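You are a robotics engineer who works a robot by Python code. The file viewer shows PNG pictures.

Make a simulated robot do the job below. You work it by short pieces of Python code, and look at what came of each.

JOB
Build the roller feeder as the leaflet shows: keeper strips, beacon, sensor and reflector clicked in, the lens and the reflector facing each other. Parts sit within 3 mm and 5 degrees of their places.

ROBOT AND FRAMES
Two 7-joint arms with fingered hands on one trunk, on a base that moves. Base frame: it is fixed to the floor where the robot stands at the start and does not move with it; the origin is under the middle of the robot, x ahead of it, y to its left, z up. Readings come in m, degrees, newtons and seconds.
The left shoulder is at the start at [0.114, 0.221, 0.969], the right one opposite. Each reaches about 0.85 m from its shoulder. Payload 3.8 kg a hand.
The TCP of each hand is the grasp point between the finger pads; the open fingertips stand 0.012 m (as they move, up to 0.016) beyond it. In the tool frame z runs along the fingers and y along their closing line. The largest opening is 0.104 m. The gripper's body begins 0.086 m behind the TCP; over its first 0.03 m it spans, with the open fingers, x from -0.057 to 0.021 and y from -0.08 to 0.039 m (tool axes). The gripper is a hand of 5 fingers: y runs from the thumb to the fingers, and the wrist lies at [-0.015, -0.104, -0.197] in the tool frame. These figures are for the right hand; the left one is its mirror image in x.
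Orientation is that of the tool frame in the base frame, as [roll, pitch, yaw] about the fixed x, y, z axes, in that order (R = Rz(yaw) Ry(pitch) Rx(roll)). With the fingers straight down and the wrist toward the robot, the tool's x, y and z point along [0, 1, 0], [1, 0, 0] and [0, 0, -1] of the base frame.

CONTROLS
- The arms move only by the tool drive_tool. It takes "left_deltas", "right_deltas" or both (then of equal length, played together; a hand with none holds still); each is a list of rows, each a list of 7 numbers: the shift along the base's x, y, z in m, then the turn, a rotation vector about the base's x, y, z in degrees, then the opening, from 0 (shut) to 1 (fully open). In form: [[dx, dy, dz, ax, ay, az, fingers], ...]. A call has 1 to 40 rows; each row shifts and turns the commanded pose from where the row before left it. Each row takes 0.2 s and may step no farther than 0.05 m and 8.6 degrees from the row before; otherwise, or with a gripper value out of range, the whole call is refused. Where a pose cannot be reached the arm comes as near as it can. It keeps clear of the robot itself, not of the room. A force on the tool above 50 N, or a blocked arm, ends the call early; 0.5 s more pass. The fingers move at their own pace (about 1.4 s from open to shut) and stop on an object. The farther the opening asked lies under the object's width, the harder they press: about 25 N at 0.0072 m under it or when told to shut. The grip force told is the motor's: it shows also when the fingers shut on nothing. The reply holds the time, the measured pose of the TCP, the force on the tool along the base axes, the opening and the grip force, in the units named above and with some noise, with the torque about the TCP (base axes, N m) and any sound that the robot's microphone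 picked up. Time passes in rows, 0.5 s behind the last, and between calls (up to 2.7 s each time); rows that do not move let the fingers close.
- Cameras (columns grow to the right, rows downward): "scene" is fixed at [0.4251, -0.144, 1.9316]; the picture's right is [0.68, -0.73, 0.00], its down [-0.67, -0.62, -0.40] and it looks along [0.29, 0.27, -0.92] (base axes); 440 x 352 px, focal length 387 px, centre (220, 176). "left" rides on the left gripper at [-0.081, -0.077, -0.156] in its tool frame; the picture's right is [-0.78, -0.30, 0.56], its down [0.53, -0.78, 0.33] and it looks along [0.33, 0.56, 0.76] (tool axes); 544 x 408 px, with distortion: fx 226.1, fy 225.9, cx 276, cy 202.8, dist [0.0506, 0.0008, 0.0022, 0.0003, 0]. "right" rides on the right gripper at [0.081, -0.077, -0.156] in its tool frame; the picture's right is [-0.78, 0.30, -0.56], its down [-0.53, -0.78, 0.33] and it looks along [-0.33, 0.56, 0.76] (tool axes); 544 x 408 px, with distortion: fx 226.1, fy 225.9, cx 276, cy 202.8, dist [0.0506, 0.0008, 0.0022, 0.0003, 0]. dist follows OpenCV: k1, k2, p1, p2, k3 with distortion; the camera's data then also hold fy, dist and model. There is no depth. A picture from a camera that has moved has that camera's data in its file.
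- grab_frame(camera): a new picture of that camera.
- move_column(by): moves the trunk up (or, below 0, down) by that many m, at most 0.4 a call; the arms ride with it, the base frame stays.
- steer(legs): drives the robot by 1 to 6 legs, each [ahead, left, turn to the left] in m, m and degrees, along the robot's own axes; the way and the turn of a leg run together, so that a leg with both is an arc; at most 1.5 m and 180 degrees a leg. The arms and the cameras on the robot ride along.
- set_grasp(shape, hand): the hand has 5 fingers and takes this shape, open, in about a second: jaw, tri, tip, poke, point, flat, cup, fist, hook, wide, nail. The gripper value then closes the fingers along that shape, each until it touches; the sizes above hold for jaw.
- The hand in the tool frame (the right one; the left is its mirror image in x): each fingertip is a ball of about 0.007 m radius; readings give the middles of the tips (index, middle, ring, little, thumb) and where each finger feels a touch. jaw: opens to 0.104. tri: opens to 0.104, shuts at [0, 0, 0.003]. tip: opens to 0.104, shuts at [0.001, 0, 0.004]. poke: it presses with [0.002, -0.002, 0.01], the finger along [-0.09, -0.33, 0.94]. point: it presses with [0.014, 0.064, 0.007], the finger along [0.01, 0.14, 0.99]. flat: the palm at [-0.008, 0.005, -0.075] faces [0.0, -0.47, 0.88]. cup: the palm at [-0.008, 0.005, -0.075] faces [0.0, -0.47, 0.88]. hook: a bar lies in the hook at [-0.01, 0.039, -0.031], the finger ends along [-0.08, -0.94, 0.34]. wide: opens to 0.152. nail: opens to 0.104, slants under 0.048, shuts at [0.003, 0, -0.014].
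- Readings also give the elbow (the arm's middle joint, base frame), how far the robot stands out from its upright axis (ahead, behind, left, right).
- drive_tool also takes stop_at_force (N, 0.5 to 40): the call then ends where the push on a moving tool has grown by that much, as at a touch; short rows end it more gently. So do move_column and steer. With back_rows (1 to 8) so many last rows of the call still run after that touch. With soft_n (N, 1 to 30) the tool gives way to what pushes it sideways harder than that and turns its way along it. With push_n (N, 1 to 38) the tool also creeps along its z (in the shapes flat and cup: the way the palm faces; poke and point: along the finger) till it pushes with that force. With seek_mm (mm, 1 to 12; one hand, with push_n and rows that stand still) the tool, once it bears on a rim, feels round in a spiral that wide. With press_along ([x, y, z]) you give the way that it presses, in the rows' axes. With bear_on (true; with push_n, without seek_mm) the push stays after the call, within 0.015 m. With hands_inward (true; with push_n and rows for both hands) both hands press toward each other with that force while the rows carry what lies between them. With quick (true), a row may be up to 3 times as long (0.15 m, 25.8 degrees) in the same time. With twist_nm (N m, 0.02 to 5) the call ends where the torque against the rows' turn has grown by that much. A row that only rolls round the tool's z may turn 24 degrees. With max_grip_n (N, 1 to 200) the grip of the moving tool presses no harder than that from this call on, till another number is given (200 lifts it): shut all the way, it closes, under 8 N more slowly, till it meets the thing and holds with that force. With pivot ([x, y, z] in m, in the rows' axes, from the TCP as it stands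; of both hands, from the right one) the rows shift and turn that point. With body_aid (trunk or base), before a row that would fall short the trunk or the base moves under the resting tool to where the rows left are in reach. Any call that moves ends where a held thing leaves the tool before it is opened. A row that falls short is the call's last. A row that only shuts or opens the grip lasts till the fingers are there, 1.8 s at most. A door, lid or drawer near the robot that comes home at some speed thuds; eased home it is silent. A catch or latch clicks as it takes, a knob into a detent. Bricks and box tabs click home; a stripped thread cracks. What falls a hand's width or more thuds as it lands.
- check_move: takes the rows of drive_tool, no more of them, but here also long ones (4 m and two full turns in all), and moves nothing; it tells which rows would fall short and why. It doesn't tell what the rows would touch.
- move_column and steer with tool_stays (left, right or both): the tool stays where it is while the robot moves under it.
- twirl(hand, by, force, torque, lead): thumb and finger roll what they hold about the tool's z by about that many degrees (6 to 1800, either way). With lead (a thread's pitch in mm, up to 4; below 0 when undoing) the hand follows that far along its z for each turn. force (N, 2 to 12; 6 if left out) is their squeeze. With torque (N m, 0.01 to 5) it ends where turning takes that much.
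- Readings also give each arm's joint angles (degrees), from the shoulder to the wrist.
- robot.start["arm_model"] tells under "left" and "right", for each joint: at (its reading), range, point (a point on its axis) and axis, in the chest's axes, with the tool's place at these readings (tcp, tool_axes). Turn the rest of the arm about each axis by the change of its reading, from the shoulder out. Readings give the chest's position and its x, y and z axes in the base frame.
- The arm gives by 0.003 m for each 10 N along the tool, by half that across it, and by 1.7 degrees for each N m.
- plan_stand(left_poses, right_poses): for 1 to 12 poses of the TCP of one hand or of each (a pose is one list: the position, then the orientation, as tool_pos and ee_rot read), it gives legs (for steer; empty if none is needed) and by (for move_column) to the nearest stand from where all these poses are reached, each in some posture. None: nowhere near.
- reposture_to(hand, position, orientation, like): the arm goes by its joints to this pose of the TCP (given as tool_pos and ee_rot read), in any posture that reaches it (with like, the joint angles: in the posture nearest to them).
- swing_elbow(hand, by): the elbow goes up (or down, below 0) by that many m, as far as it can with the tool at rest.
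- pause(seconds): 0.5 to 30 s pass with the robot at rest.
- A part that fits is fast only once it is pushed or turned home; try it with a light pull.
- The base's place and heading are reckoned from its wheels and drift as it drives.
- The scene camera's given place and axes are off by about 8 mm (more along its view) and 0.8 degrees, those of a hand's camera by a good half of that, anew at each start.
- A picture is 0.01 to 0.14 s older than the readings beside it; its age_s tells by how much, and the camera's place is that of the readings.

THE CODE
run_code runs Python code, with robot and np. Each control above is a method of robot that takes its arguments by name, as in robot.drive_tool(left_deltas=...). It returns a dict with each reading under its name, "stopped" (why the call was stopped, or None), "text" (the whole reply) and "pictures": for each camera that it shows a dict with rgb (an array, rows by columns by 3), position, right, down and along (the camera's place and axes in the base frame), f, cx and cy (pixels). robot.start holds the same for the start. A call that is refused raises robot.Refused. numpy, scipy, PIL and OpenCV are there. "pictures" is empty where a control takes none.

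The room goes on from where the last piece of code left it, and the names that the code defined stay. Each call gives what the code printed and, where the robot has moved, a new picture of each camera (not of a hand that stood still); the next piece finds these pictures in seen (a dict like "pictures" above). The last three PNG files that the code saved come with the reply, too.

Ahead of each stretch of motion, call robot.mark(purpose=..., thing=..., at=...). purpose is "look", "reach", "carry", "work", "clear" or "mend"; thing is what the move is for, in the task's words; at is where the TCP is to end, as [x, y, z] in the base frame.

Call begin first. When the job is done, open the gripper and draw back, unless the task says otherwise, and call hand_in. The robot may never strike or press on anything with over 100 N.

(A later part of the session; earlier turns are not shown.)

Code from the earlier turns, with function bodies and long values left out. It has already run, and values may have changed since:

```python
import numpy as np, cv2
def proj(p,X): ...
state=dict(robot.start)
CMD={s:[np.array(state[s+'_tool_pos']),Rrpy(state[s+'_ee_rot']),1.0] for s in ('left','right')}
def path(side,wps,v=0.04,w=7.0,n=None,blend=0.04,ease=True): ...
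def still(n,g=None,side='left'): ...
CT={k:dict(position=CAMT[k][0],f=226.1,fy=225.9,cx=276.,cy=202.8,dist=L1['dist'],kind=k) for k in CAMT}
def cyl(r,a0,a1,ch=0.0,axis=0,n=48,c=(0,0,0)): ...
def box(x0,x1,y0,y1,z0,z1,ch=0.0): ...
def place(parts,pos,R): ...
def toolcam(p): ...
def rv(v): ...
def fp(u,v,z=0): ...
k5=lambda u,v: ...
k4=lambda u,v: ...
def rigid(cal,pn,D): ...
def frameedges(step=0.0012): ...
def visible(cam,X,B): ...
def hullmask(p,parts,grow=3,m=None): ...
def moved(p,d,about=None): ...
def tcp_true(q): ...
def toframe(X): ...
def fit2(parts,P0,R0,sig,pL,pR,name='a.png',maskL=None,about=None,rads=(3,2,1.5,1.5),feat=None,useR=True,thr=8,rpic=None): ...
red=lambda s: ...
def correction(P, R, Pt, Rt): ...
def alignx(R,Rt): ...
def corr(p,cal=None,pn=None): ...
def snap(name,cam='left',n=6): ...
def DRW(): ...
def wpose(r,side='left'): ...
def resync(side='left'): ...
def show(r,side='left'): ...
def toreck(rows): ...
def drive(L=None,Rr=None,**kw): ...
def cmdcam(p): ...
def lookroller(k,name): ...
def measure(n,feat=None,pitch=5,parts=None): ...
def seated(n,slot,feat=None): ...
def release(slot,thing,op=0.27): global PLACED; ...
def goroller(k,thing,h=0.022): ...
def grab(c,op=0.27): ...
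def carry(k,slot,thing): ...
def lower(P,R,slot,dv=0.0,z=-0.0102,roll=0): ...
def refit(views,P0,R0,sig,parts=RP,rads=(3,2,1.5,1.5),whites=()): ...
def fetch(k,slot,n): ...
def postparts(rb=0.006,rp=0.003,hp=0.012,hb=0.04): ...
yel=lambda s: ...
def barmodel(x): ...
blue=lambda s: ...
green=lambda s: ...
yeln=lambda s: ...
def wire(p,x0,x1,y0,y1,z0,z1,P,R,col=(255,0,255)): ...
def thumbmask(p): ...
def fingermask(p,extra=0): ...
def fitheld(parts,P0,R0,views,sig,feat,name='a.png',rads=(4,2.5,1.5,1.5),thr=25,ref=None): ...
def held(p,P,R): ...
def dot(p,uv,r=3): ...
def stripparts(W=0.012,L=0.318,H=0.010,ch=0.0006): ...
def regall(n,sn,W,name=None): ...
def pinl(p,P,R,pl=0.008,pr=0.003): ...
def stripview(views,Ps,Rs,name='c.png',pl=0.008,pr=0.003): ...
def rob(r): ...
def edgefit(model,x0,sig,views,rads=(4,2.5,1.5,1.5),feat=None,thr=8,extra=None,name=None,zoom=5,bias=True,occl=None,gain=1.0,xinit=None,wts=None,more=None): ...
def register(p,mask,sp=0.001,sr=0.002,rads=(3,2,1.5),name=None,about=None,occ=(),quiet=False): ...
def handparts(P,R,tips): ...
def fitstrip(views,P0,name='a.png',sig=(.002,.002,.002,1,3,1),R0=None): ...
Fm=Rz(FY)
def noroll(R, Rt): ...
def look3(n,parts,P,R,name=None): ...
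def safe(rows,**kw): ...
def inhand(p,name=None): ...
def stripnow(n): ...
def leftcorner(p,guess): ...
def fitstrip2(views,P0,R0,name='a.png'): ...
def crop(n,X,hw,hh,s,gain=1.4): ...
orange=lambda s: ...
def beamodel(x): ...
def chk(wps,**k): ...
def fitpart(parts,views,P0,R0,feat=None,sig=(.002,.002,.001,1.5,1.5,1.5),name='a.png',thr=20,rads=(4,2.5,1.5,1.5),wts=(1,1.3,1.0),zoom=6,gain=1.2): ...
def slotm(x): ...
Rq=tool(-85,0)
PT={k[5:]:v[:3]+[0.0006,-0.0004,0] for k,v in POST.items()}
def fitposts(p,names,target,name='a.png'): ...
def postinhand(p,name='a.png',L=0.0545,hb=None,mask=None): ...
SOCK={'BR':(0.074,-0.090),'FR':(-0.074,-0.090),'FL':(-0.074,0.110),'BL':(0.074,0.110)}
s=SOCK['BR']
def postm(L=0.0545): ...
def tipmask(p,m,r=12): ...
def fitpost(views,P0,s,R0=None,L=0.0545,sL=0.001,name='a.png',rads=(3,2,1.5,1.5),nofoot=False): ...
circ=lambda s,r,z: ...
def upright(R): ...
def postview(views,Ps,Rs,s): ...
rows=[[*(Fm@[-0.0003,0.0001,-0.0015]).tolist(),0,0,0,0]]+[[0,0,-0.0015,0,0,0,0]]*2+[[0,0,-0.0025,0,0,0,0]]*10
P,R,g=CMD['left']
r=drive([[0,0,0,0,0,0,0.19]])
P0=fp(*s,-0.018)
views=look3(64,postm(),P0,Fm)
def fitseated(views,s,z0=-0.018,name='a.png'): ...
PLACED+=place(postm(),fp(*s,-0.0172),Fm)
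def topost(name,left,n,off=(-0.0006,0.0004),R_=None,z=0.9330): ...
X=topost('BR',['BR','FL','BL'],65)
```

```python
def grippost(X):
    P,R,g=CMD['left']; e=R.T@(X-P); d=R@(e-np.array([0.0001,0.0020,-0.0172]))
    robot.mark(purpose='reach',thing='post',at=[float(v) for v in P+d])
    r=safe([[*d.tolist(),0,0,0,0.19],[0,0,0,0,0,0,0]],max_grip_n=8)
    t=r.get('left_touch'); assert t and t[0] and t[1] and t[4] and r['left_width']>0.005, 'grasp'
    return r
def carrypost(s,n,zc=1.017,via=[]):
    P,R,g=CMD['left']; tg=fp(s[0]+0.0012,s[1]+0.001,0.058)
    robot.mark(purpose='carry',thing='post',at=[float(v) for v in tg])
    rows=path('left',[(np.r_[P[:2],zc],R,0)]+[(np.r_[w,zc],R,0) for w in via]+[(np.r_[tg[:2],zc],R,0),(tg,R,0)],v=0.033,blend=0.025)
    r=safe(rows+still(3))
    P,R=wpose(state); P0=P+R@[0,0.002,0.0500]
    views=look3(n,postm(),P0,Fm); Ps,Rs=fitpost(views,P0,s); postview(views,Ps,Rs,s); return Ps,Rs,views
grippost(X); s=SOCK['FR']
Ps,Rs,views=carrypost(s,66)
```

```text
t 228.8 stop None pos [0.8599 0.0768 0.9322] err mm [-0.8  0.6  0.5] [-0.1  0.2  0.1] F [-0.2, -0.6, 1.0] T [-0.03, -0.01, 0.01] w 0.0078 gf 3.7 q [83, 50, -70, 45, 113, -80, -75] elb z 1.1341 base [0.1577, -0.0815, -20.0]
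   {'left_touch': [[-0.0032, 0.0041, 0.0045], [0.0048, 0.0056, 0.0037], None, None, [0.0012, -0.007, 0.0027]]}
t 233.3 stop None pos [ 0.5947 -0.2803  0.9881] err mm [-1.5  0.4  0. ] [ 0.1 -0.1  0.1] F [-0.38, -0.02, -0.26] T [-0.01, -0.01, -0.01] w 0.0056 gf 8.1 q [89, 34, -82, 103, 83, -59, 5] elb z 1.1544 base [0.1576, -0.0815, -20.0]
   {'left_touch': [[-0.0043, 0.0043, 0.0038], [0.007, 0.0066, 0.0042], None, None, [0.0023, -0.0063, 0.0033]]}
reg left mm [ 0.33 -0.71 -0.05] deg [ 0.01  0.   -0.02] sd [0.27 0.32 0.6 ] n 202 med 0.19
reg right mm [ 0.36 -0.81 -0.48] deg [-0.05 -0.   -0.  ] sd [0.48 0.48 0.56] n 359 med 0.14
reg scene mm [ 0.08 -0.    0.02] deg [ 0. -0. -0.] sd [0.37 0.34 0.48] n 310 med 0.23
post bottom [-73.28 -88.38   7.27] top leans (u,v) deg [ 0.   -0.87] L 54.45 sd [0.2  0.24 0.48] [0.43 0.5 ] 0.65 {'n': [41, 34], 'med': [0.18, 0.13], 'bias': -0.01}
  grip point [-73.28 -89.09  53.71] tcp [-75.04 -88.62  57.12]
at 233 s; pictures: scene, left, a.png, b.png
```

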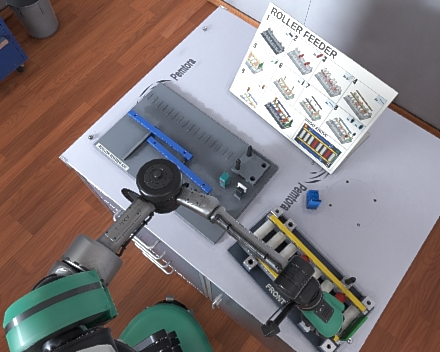

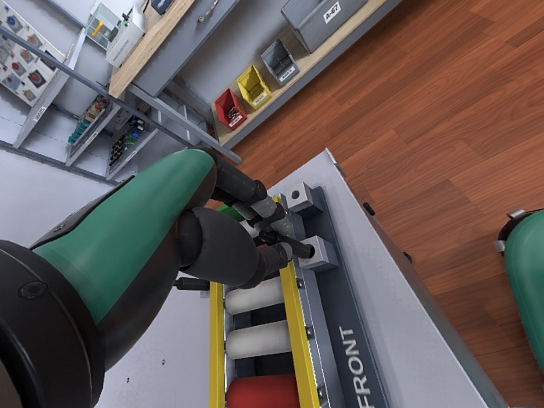

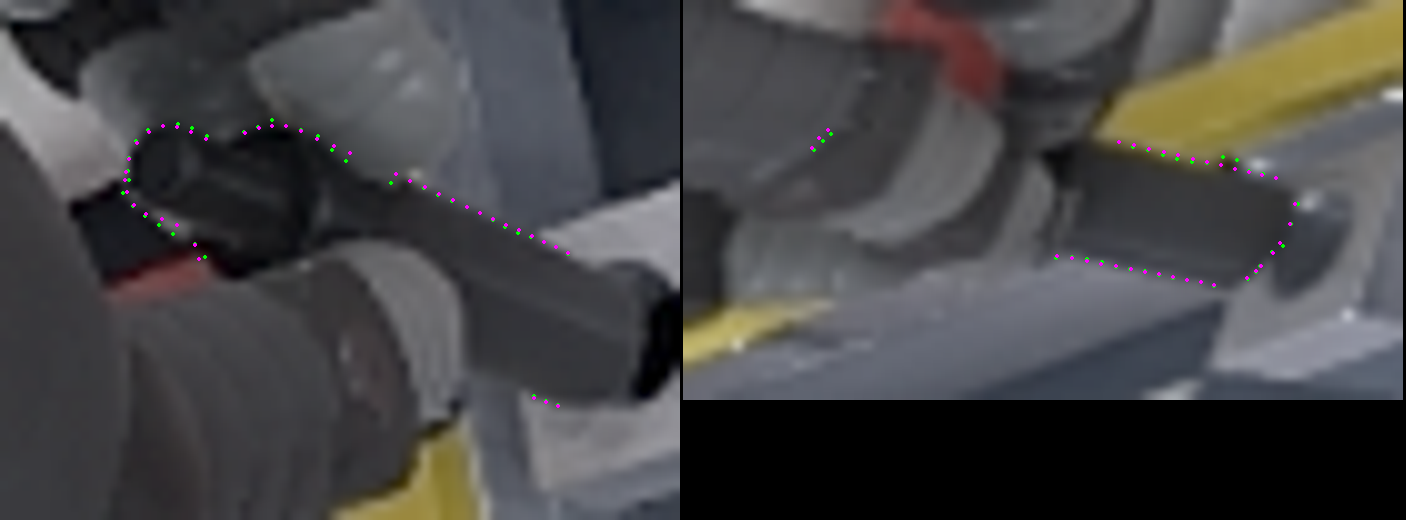

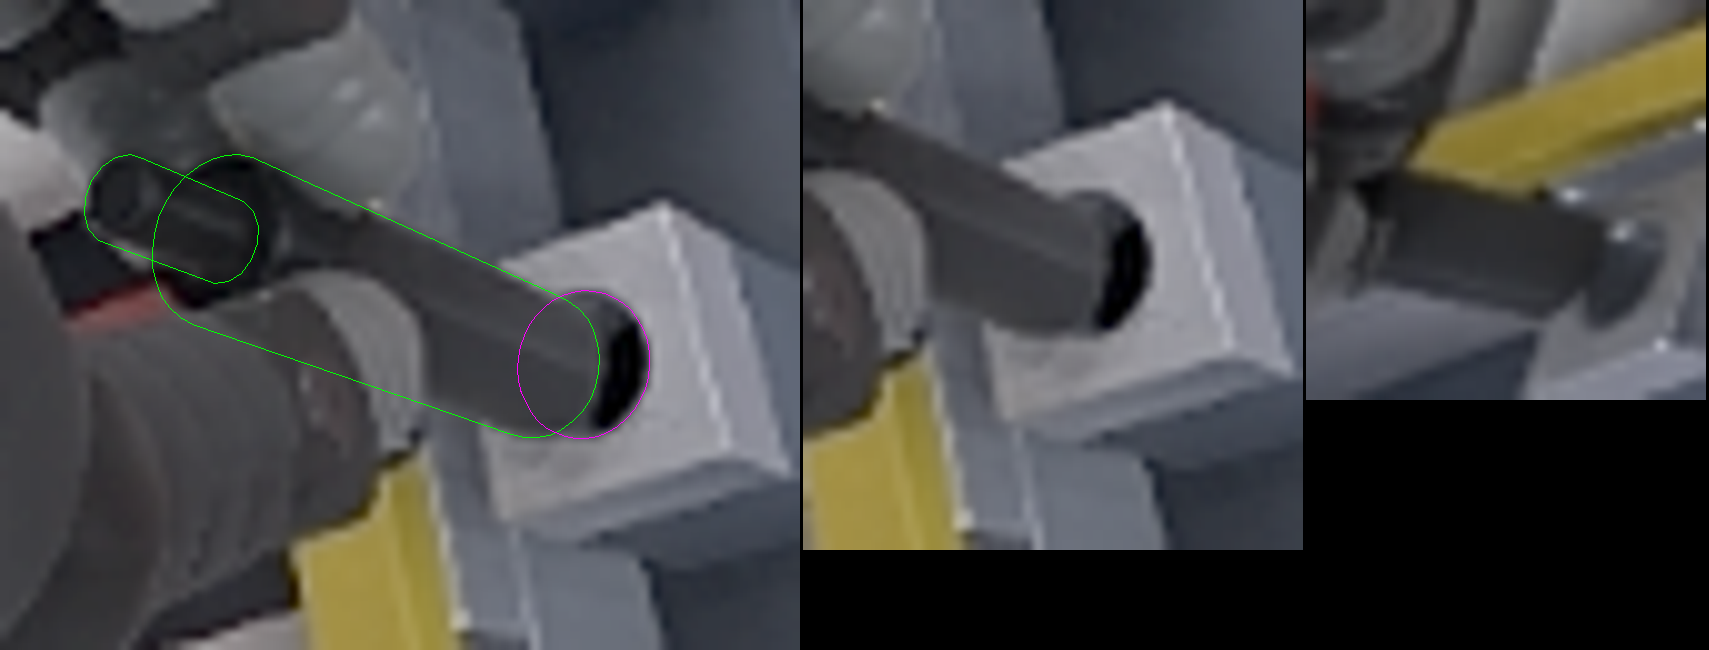

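```python
def alignpost(Ps,Rs,s,n,z=0.0008):
    Pt=fp(*s,z); Ph,Rh=correction(Ps,Rs,Pt,upright(Rs))
    robot.mark(purpose='carry',thing='post',at=[float(v) for v in Ph])
    r=safe(path('left',[(Ph,Rh,0)],n=3)+still(2))
    views=look3(n,postm(),Pt,Fm); Ps,Rs=fitpost(views,Pt,s,nofoot=True); postview(views,Ps,Rs,s); return Ps,Rs,views
Ps,Rs,views=alignpost(Ps,Rs,s,67)
```

```text
t 234.4 stop None pos [ 0.5944 -0.2816  0.9813] err mm [-1.  -0.1 -0.3] [ 0.3 -0.   0.1] F [-0.21, -0.11, -0.24] T [-0.01, 0.0, -0.03] w 0.0059 gf 8.0 q [88, 34, -82, 103, 82, -58, 4] elb z 1.1513 base [0.1577, -0.0815, -20.0]
   {'left_touch': [[-0.0043, 0.0039, 0.0032], [0.0069, 0.0059, 0.0038], None, None, [0.001, -0.0061, 0.0026]]}
reg left mm [ 0.24 -0.46 -0.1 ] deg [-0.  0. -0.] sd [0.31 0.39 0.66] n 178 med 0.15
reg right mm [ 0.35 -0.89 -0.49] deg [-0.05 -0.01 -0.  ] sd [0.49 0.49 0.56] n 334 med 0.16
reg scene mm [0.11 0.01 0.02] deg [ 0. -0. -0.] sd [0.38 0.35 0.48] n 302 med 0.24
post bottom [-73.06 -90.1    1.11] top leans (u,v) deg [ 0.37 -0.47] L 54.81 sd [0.26 0.32 0.8 ] [0.57 0.69] 0.8 {'n': [38, 21], 'med': [0.11, 0.12], 'bias': -0.08}
  grip point [-72.75 -90.48  47.92] tcp [-75.43 -89.34  52.27]
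at 234 s; pictures: scene, left, a.png, b.png
```

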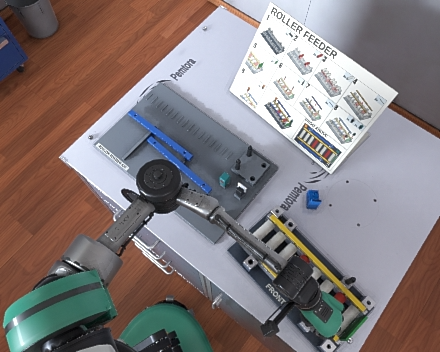

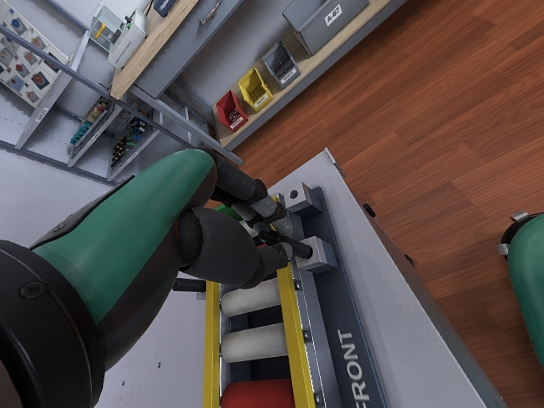

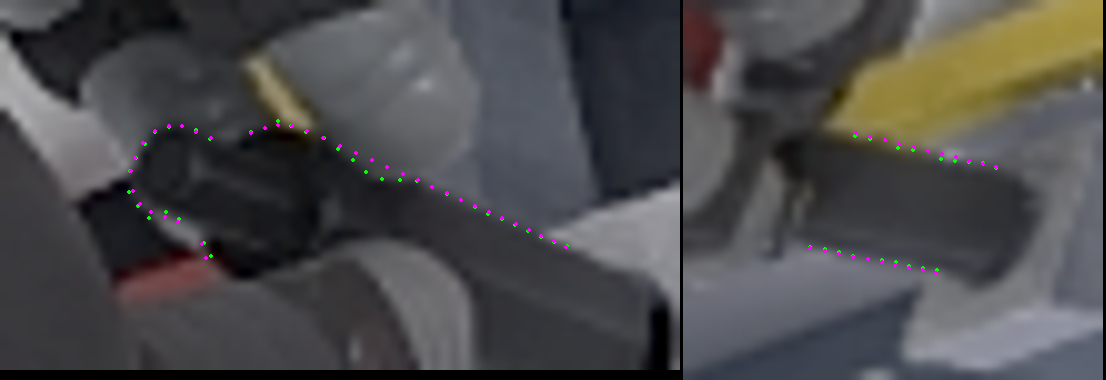

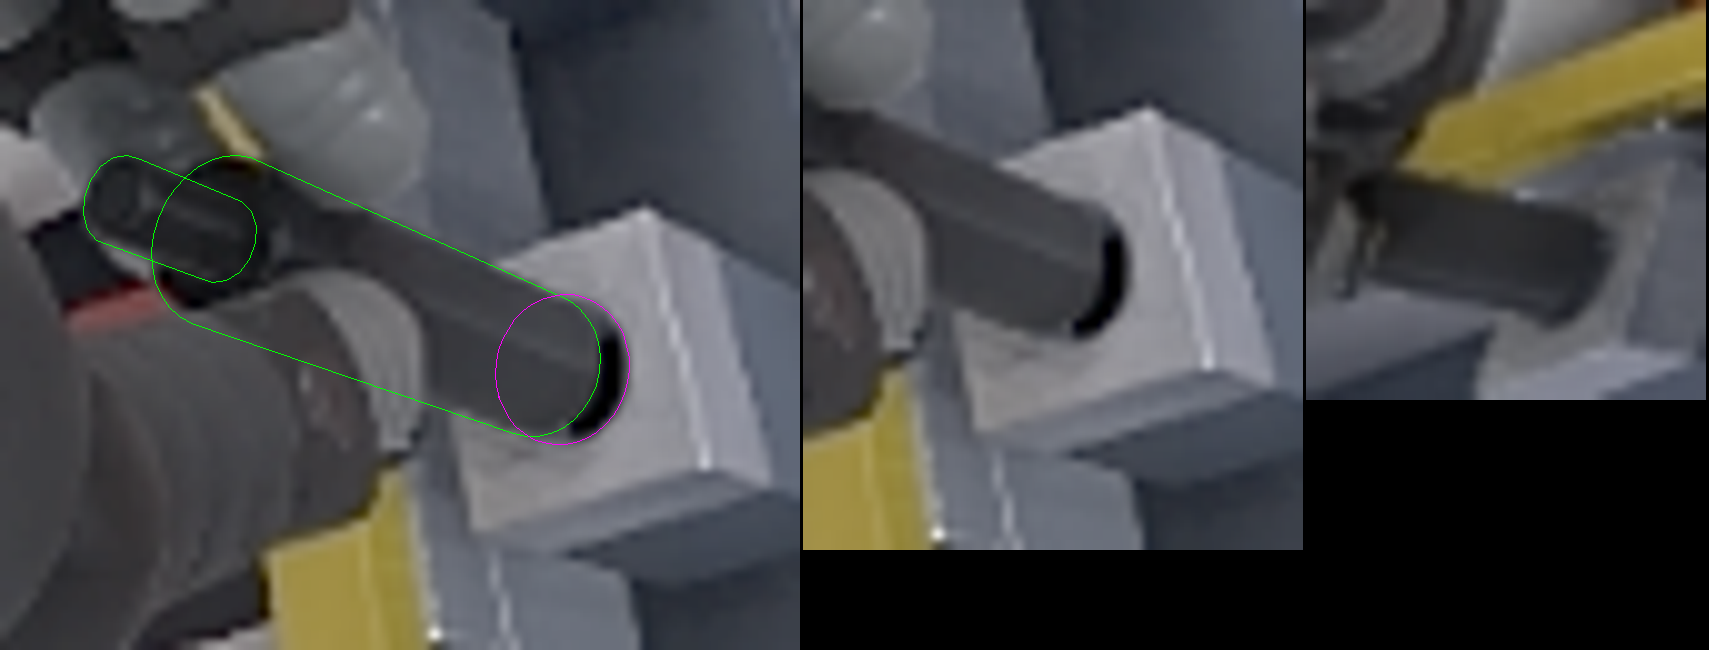

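```python
def insertpost(Ps,s,n):
    P,R,g=CMD['left']; e=np.array(s)-toframe(Ps)[:2]; z0=wpose(state)[0][2]; zb=toframe(Ps)[2]
    robot.mark(purpose='carry',thing='post',at=[float(v) for v in P+[0,0,-0.0185]])
    rows=[[*(Fm@[e[0],e[1],-0.001]).tolist(),0,0,0,0]]+[[0,0,-0.0015,0,0,0,0]]*2+[[0,0,-0.003,0,0,0,0]]*4+[[0,0,-0.0015,0,0,0,0]]*6
    r=safe(rows,stop_at_force=4); z1=wpose(r)[0][2]; zb+=z1-z0; print('bottom at',round(zb*1000,1))
    if r['stopped']: CMD['left'][0]=np.r_[CMD['left'][0][:2],z1]
    if zb<-0.0155:
        P=CMD['left'][0]; robot.mark(purpose='clear',thing='post',at=[float(P[0]),float(P[1]),1.0])
        drive([[0,0,0,0,0,0,0.19]]); views=look3(n,postm(),fp(*s,-0.0172),Fm); return fitseated(views,s,-0.0172)
x=insertpost(Ps,s,68)
```

```text
t 237.3 stop stopped in row 12 (left hand): the force on the tool changed by as much as was asked; the commanded pose now lies on the row's line, as far along as the tool got pos [ 0.5929 -0.281   0.9637] err mm [-1.5  0.3  7.1] [ 0.3 -0.   0.1] F [-0.3, -0.1, 1.9] T [0.0, -0.01, -0.01] w 0.0057 gf 8.0 q [87, 34, -83, 104, 80, -56, 5] elb z 1.1419 base [0.1577, -0.0815, -20.0]
   {'left_touch': [[-0.0032, 0.0041, 0.0038], [0.0073, 0.0055, 0.0035], None, None, [0.0014, -0.0054, 0.0031]], 'stopped in row 12 (left hand)': "the force on the tool changed by as much as was asked; the commanded pose now lies on the row's line, as far along as the tool got"}
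bottom at -16.5
t 238.8 stop None pos [ 0.5931 -0.2809  0.9632] err mm [-1.3  0.4 -0.5] [ 0.3 -0.   0.1] F [-0.19, 0.05, 0.49] T [0.01, 0.02, 0.03] w 0.0195 gf 0.1 q [87, 34, -83, 104, 80, -56, 4] elb z 1.1418 base [0.1577, -0.0815, -20.0]
reg left mm [-0.05 -0.41  0.29] deg [-0. -0. -0.] sd [0.33 0.44 0.61] n 120 med 0.14
reg right mm [ 0.37 -0.89 -0.46] deg [-0.05 -0.01 -0.  ] sd [0.5  0.5  0.56] n 306 med 0.15
reg scene mm [ 0.04 -0.    0.02] deg [ 0. -0. -0.] sd [0.38 0.35 0.48] n 289 med 0.24
seated [  0.08  -0.02 -17.16] [ 0.13 -0.01] sd [0.27 0.26 0.47] [0.35 0.41] {'n': [38, 5], 'med': [0.14, 0.24], 'bias': -0.07} top [-73.9 -90.2  50.8]
at 239 s; pictures: scene, left, a.png
```

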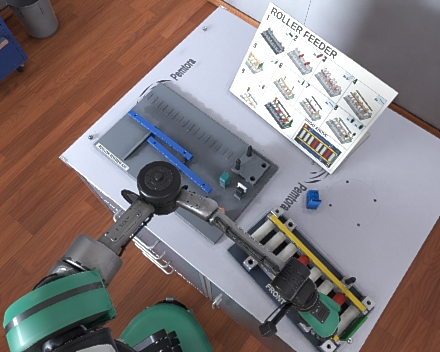

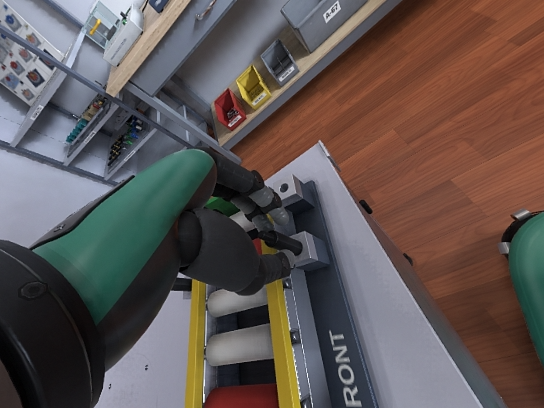

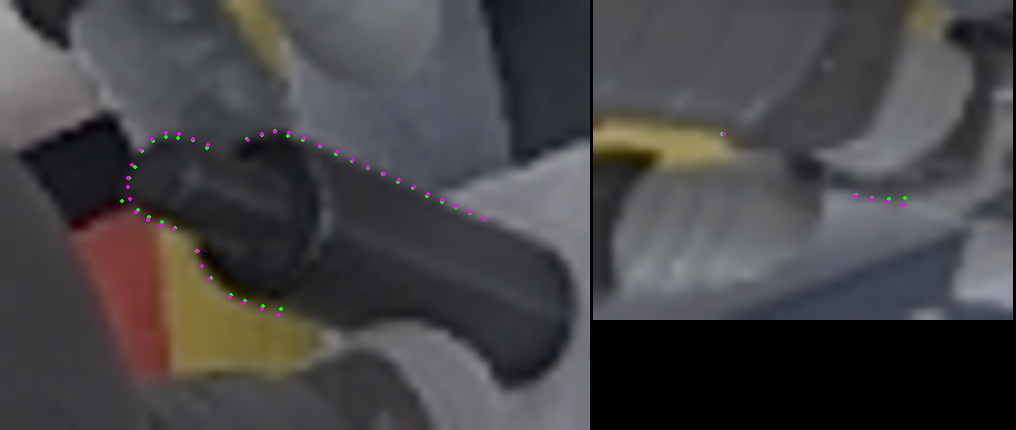

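```python
PLACED+=place(postm(),fp(*s,-0.0172),Fm)
X=topost('FL',['FL','BL'],69,off=(-0.0004,0.0016),z=0.9325)
```

```text
t 243.2 stop None pos [0.8025 0.1273 0.932 ] err mm [-0.4 -0.2 -0.5] [-0.1 -0.1  0.1] F [-0.05, -0.28, 0.01] T [0.0, -0.02, -0.01] w 0.0195 gf 0.0 q [76, 67, -70, 66, 118, -75, -72] elb z 1.1453 base [0.1577, -0.0815, -20.0]
shift [ 0.27 -0.9  -0.39] [0.98 0.87 1.54] {'n': [39], 'med': [0.06], 'bias': -0.02} post top in tool [  0.45   2.55 -16.17]
at 243 s; pictures: scene, left, a.png
```

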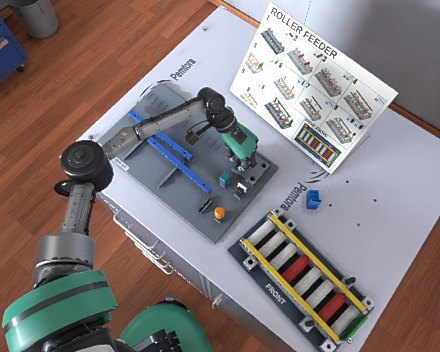

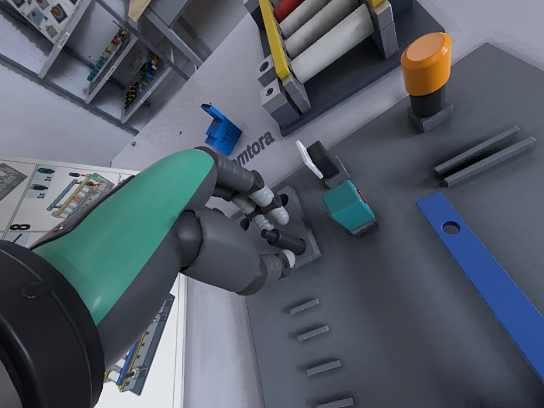

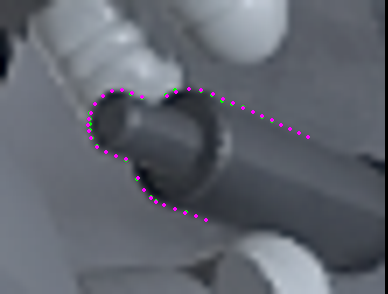

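```python
grippost(X); s=SOCK['FL']
Ps,Rs,views=carrypost(s,70)
```

```text
t 244.5 stop None pos [0.8037 0.1294 0.9302] err mm [ 0.4  2.4 -1.3] [-0.1 -0.1  0.1] F [0.6, 0.1, 0.4] T [-0.04, 0.04, 0.03] w 0.0053 gf 6.0 q [76, 67, -70, 66, 118, -75, -72] elb z 1.1432 base [0.1577, -0.0815, -20.0]
   {'left_touch': [[-0.0051, 0.0071, 0.0039], [0.0054, 0.0056, 0.0038], None, None, [-0.0014, -0.0052, 0.0026]]}
t 248.0 stop None pos [ 0.6149 -0.0826  0.9878] err mm [-0.5 -0.9 -0.3] [-0.1 -0.1  0.1] F [0.1, -0.15, -0.19] T [0.04, -0.01, -0.02] w 0.0065 gf 8.6 q [84, 71, -75, 122, 99, -59, -18] elb z 1.1576 base [0.1576, -0.0815, -20.0]
   {'left_touch': [[-0.0048, 0.0065, 0.0028], [0.0062, 0.0061, 0.0044], None, None, [-0.0003, -0.0047, 0.0031]]}
reg left mm [-0.13 -0.61 -0.26] deg [ 0.01  0.01 -0.03] sd [0.23 0.18 0.29] n 401 med 0.22
reg right mm [ 0.29 -1.02 -0.43] deg [-0.04 -0.   -0.  ] sd [0.48 0.47 0.56] n 407 med 0.15
reg scene mm [0.09 0.02 0.02] deg [ 0. -0. -0.] sd [0.37 0.34 0.48] n 383 med 0.26
post bottom [-74.28 109.11   8.53] top leans (u,v) deg [ 1.   -1.28] L 54.51 sd [0.75 0.62 0.58] [0.81 1.03] 0.93 {'n': [48, 2], 'med': [0.07, 0.2], 'bias': -0.03}
  grip point [-73.48 108.06  55.02] tcp [-74.03 110.53  56.93]
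at 248 s; pictures: scene, left, a.png, b.png
```

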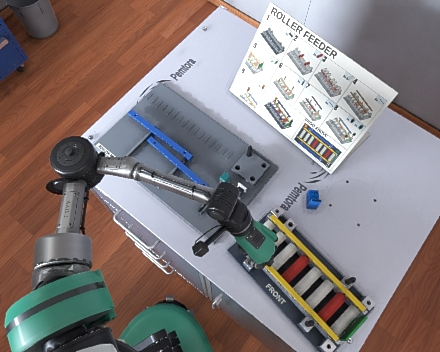

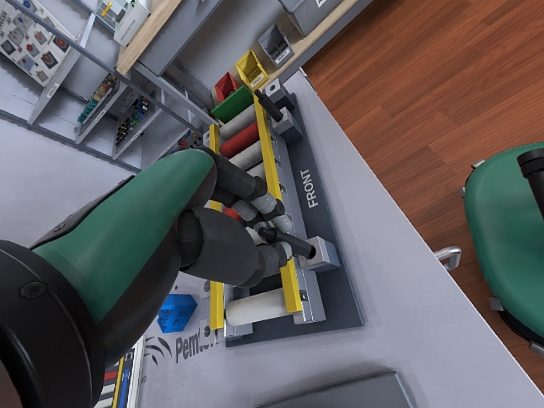

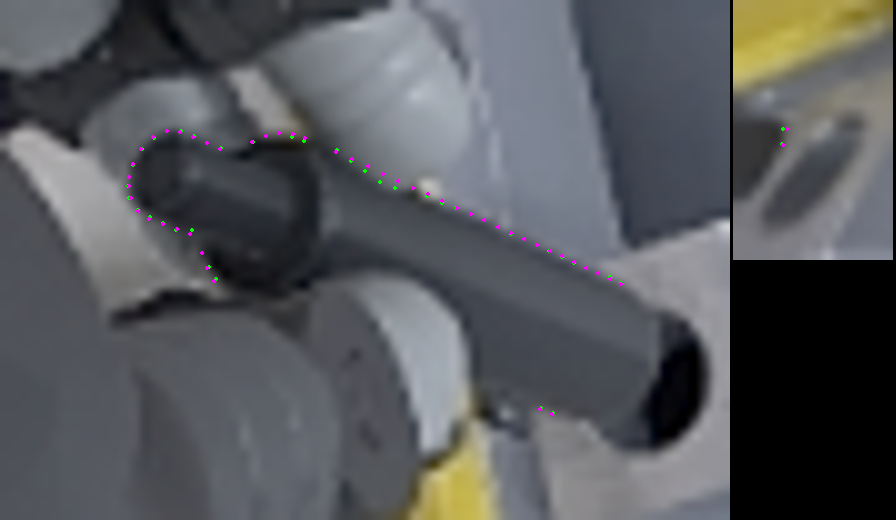

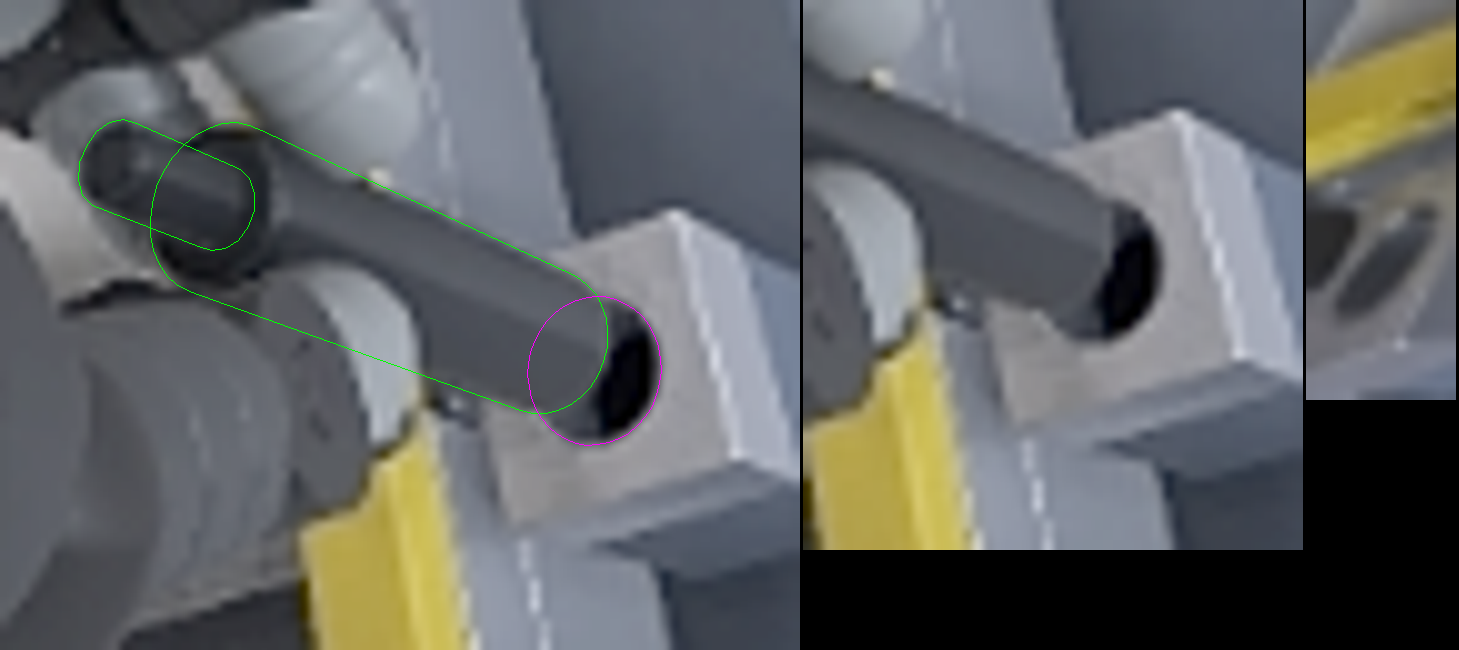

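```python
def fitpost2(views,Ps,Rs,s,name='a.png',sz=0.0007):
    vv=[(views[0][0],tipmask(views[0][0],views[0][1])),views[1],views[2]]
    strips=place(stripparts(0.012,0.319,0.0105),fp(0.05,0,0),Fm)
    if s[0]>0: vv=[(q,hullmask(q,strips,1,m)) if i>0 else (q,m) for i,(q,m) in enumerate(vv)]
    q,m=vv[0]; m=m.copy(); ct=corr(CT['left'])
    cv2.circle(m,tuple(np.int32(proj(ct,q['state']['left_fingertips'][0])[0].round())),11,1,-1); vv[0]=(q,m)
    f=lambda x:place(postm(),Ps+Fm@x[:3],Rs@rv([x[3],x[4],0]))
    x,sd,info=edgefit(f,np.zeros(5),[.002,.002,sz,2,2],vv,rads=(1.2,1.2,1.2),thr=8,name=name,zoom=10,gain=1.5,wts=[1,1.2,0.8])
    P,R=Ps+Fm@x[:3],Rs@rv([x[3],x[4],0]); ax=Fm.T@R[:,2]
    print('post bottom',(toframe(P)*1000).round(2),'top leans (u,v) deg',np.degrees(ax[:2]).round(2),'sd',(sd[:3]*1000).round(2),sd[3:5].round(2),info)
    return P,R
Ps,Rs=fitpost2(views,Ps,Rs,s)
```

```text
post bottom [-74.68 109.35   8.51] top leans (u,v) deg [ 1.36 -1.56] sd [0.24 0.2  0.33] [0.31 0.37] {'n': [50, 2, 2], 'med': [0.08, 0.04, 0.2], 'bias': -0.02}
at 248 s; pictures: a.png
```

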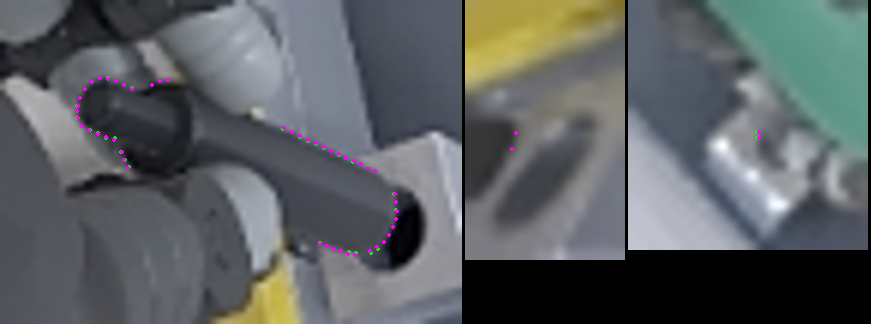

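```python
Ps,Rs,views=alignpost(Ps,Rs,s,71)
Ps,Rs=fitpost2(views,Ps,Rs,s)
```

```text
t 249.1 stop None pos [ 0.6131 -0.0803  0.9783] err mm [-2.  -0.7 -2. ] [ 0.2 -0.   0. ] F [-0.01, -0.09, -0.07] T [-0.03, -0.02, -0.01] w 0.0065 gf 8.6 q [82, 73, -75, 123, 98, -56, -19] elb z 1.1572 base [0.1577, -0.0815, -20.0]
   {'left_touch': [[-0.0056, 0.0064, 0.0031], [0.0054, 0.0058, 0.0037], None, None, [0.0, -0.0052, 0.0033]]}
reg left mm [-0.37  0.16 -0.07] deg [ 0.02 -0.01 -0.03] sd [0.3  0.23 0.29] n 369 med 0.2
reg right mm [ 0.37 -0.88 -0.47] deg [-0.04 -0.01 -0.01] sd [0.48 0.49 0.57] n 378 med 0.16
reg scene mm [0.1  0.02 0.02] deg [ 0. -0. -0.] sd [0.37 0.34 0.48] n 380 med 0.26
post bottom [-74.39 110.83   0.71] top leans (u,v) deg [-0.26 -0.3 ] L 54.41 sd [0.37 0.45 0.91] [0.72 0.9 ] 0.91 {'n': [41, 2], 'med': [0.07, 0.03], 'bias': -0.02}
  grip point [-74.6  110.59  47.12] tcp [-75.14 113.05  48.92]
post bottom [-74.48 110.7    0.67] top leans (u,v) deg [-0.24 -0.17] sd [0.28 0.24 0.49] [0.37 0.48] {'n': [42, 4], 'med': [0.09, 0.02], 'bias': -0.02}
at 249 s; pictures: scene, left, b.png, a.png
```

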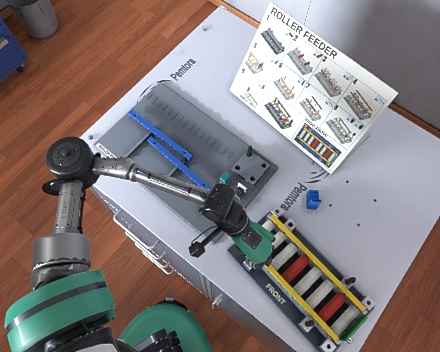

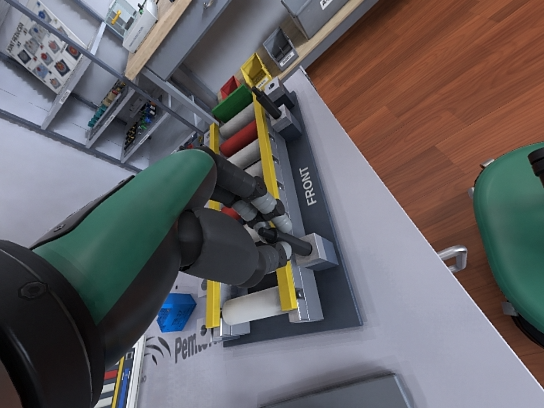

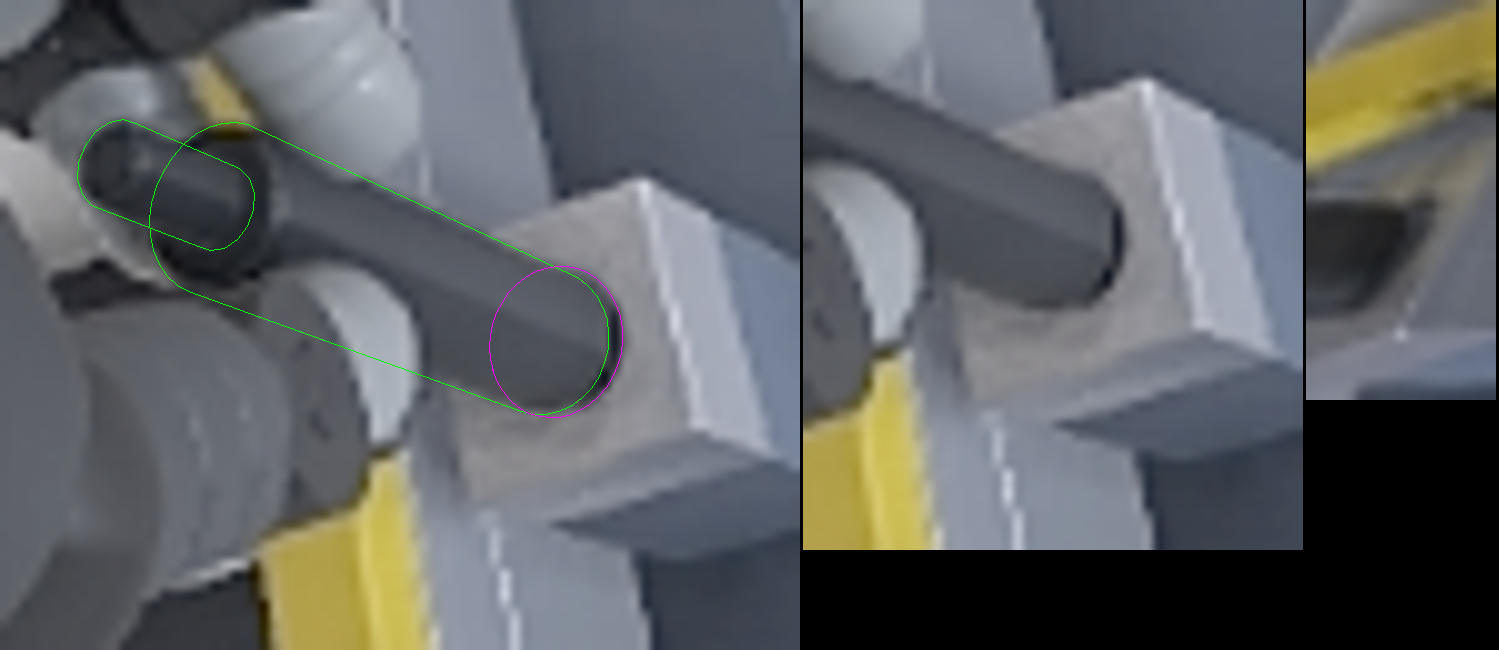

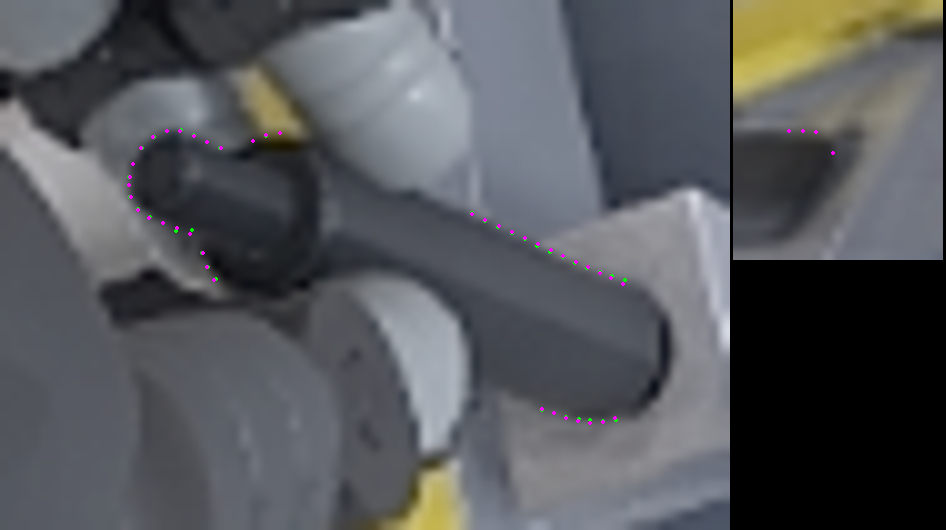

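```python
x=insertpost(Ps,s,72)
```

```text
t 251.8 stop stopped in row 11 (left hand): the force on the tool changed by as much as was asked; the commanded pose now lies on the row's line, as far along as the tool got pos [ 0.6134 -0.0796  0.9616] err mm [-2.1  0.8  6.3] [ 0.3 -0.1  0. ] F [-0.7, -0.1, 1.5] T [0.0, -0.01, -0.02] w 0.0065 gf 7.2 q [80, 73, -76, 123, 96, -54, -20] elb z 1.1553 base [0.1577, -0.0815, -20.0]
   {'left_touch': [[-0.0042, 0.0053, 0.0025], [0.006, 0.0065, 0.0047], None, None, [0.0006, -0.0056, 0.0033]], 'stopped in row 11 (left hand)': "the force on the tool changed by as much as was asked; the commanded pose now lies on the row's line, as far along as the tool got"}
bottom at -16.0
t 253.3 stop None pos [ 0.6161 -0.0802  0.9609] err mm [ 0.6  0.2 -0.7] [ 0.2 -0.   0. ] F [-0.23, 0.07, 0.38] T [0.0, -0.01, 0.01] w 0.02 gf 0.0 q [80, 73, -76, 123, 96, -54, -20] elb z 1.1553 base [0.1577, -0.0815, -20.0]
reg left mm [-0.64 -1.5  -0.65] deg [ 0.04 -0.02 -0.06] sd [0.32 0.24 0.26] n 324 med 0.26
reg right mm [ 0.38 -0.94 -0.52] deg [-0.04 -0.01 -0.02] sd [0.48 0.5  0.58] n 362 med 0.16
reg scene mm [0.09 0.01 0.02] deg [ 0. -0.  0.] sd [0.37 0.34 0.48] n 361 med 0.26
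seated [ -0.01  -0.03 -16.9 ] [ 0.16 -0.13] sd [0.26 0.26 1.11] [0.62 0.83] {'n': [44, 1], 'med': [0.09, 0.05], 'bias': -0.02} top [-74.2 109.8  51.1]
at 253 s; pictures: scene, left, a.png
```

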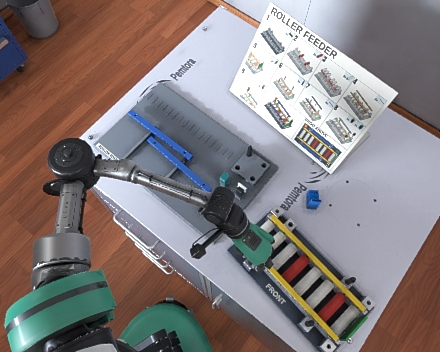

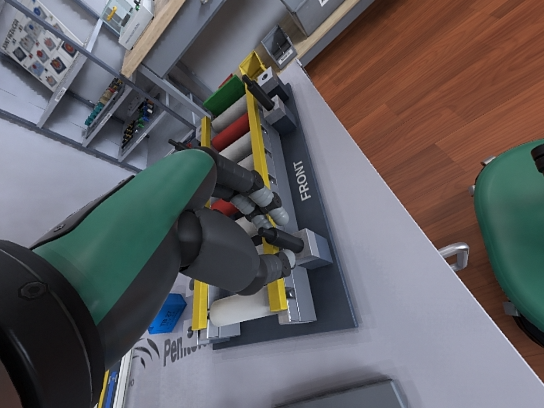

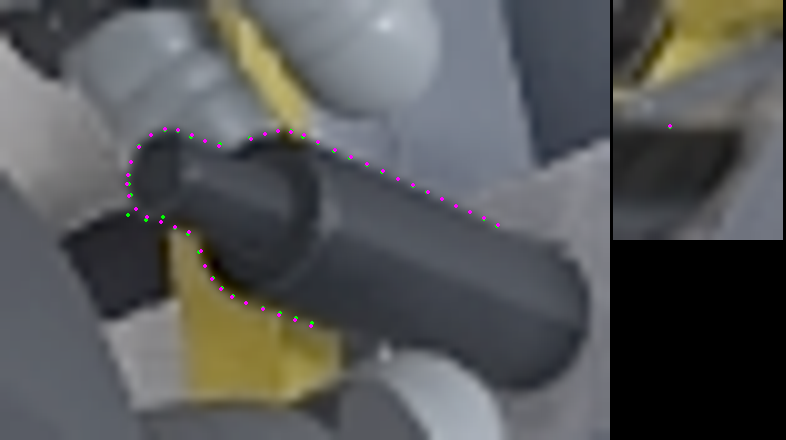

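```python
PLACED+=place(postm(),fp(*s,-0.0172),Fm)
X=topost('BL',['BL'],73,off=(-0.0002,0.0016),z=0.932)
```

```text
t 257.1 stop None pos [0.8572 0.1304 0.9309] err mm [-0.6 -0.  -1.1] [-0.2 -0.   0. ] F [0.29, -0.17, -0.14] T [-0.01, -0.03, 0.01] w 0.0196 gf 0.1 q [83, 52, -71, 40, 115, -82, -82] elb z 1.1395 base [0.1577, -0.0815, -20.0]
shift [ 0.91  0.   -0.13] [0.96 0.86 1.52] {'n': [36], 'med': [0.06], 'bias': -0.02} post top in tool [  0.97   1.69 -16.77]
at 257 s; pictures: scene, left, a.png
```

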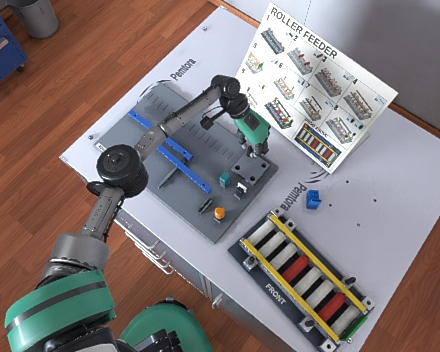

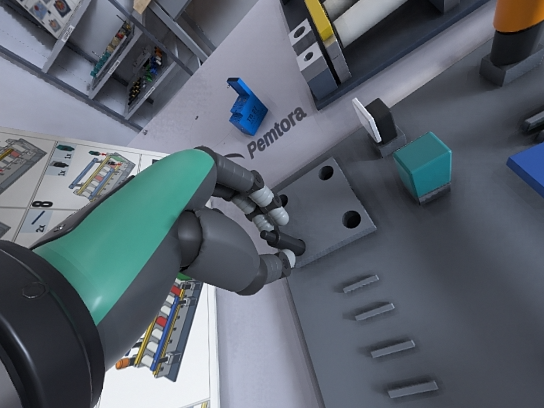

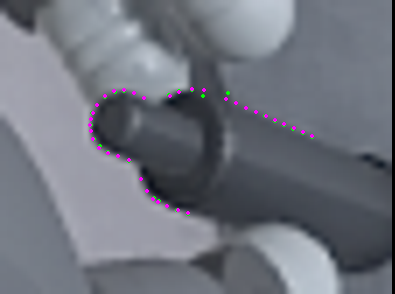

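```python
grippost(X); s=SOCK['BL']
Ps,Rs,views=carrypost(s,74,zc=1.005)
Ps,Rs=fitpost2(views,Ps,Rs,s)
```

```text
t 258.4 stop None pos [0.8585 0.1301 0.9304] err mm [-0.2 -0.7 -1.2] [-0.2 -0.   0. ] F [0.4, 0.1, 0.8] T [-0.01, 0.01, 0.0] w 0.0047 gf 5.6 q [83, 52, -71, 39, 115, -83, -82] elb z 1.14 base [0.1577, -0.0815, -20.0]
   {'left_touch': [[-0.0058, 0.0057, 0.0048], [0.0052, 0.0053, 0.004], None, None, [-0.0003, -0.0056, 0.0034]]}
Traceback (most recent call last):
  File "code131", line 1, in <module>
    grippost(X); s=SOCK['BL']
    ~~~~~~~~^^^
  File "code122", line 5, in grippost
    t=r.get('left_touch'); assert t and t[0] and t[1] and t[4] and r['left_width']>0.005, 'grasp'
                                  ^^^^^^^^^^^^^^^^^^^^^^^^^^^^^^^^^^^^^^^^^^^^^^^^^^^^^^
AssertionError: grasp
at 258 s; pictures: scene, left
```

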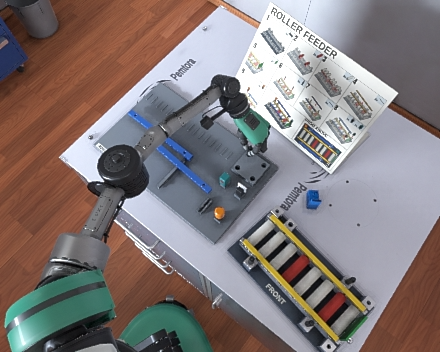

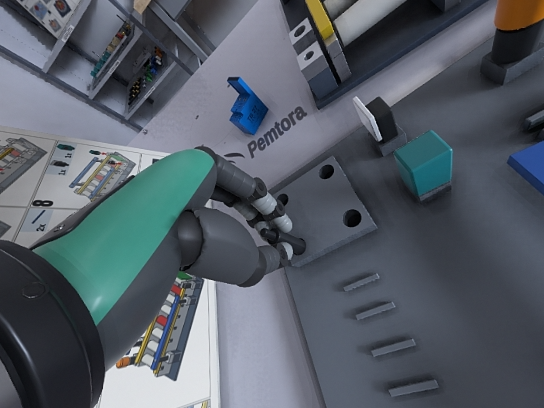

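```python
s=SOCK['BL']
Ps,Rs,views=carrypost(s,74,zc=1.005)
Ps,Rs=fitpost2(views,Ps,Rs,s)
```

```text
t 261.5 stop None pos [ 0.7624 -0.0954  0.9884] err mm [-0.3  0.5  0.3] [-0.2 -0.   0. ] F [-0.08, -0.52, -0.23] T [-0.02, -0.05, 0.04] w 0.0054 gf 7.3 q [86, 52, -74, 84, 105, -67, -38] elb z 1.1516 base [0.1576, -0.0815, -20.0]
   {'left_touch': [[-0.0056, 0.0056, 0.0033], [0.0059, 0.0059, 0.004], None, None, [0.0001, -0.0058, 0.0044]]}
reg left mm [ 0.37 -0.07 -0.77] deg [-0.01  0.01 -0.05] sd [0.13 0.13 0.23] n 416 med 0.22
reg right mm [ 0.44 -0.83 -0.55] deg [-0.04 -0.   -0.02] sd [0.49 0.51 0.59] n 326 med 0.16
reg scene mm [0.09 0.03 0.02] deg [ 0. -0.  0.] sd [0.38 0.35 0.48] n 301 med 0.25
post bottom [ 74.61 110.57   8.01] top leans (u,v) deg [-0.06 -1.09] L 54.28 sd [0.26 0.26 0.39] [0.52 0.63] 0.7 {'n': [43, 30], 'med': [0.11, 0.1], 'bias': -0.05}
  grip point [ 74.55 109.69  54.28] tcp [ 74.23 111.66  57.53]
post bottom [ 74.52 110.63   7.84] top leans (u,v) deg [-0.02 -1.16] sd [0.18 0.19 0.31] [0.32 0.36] {'n': [48, 30, 1], 'med': [0.11, 0.08, 0.64], 'bias': -0.05}
at 262 s; pictures: scene, left, b.png, a.png
```

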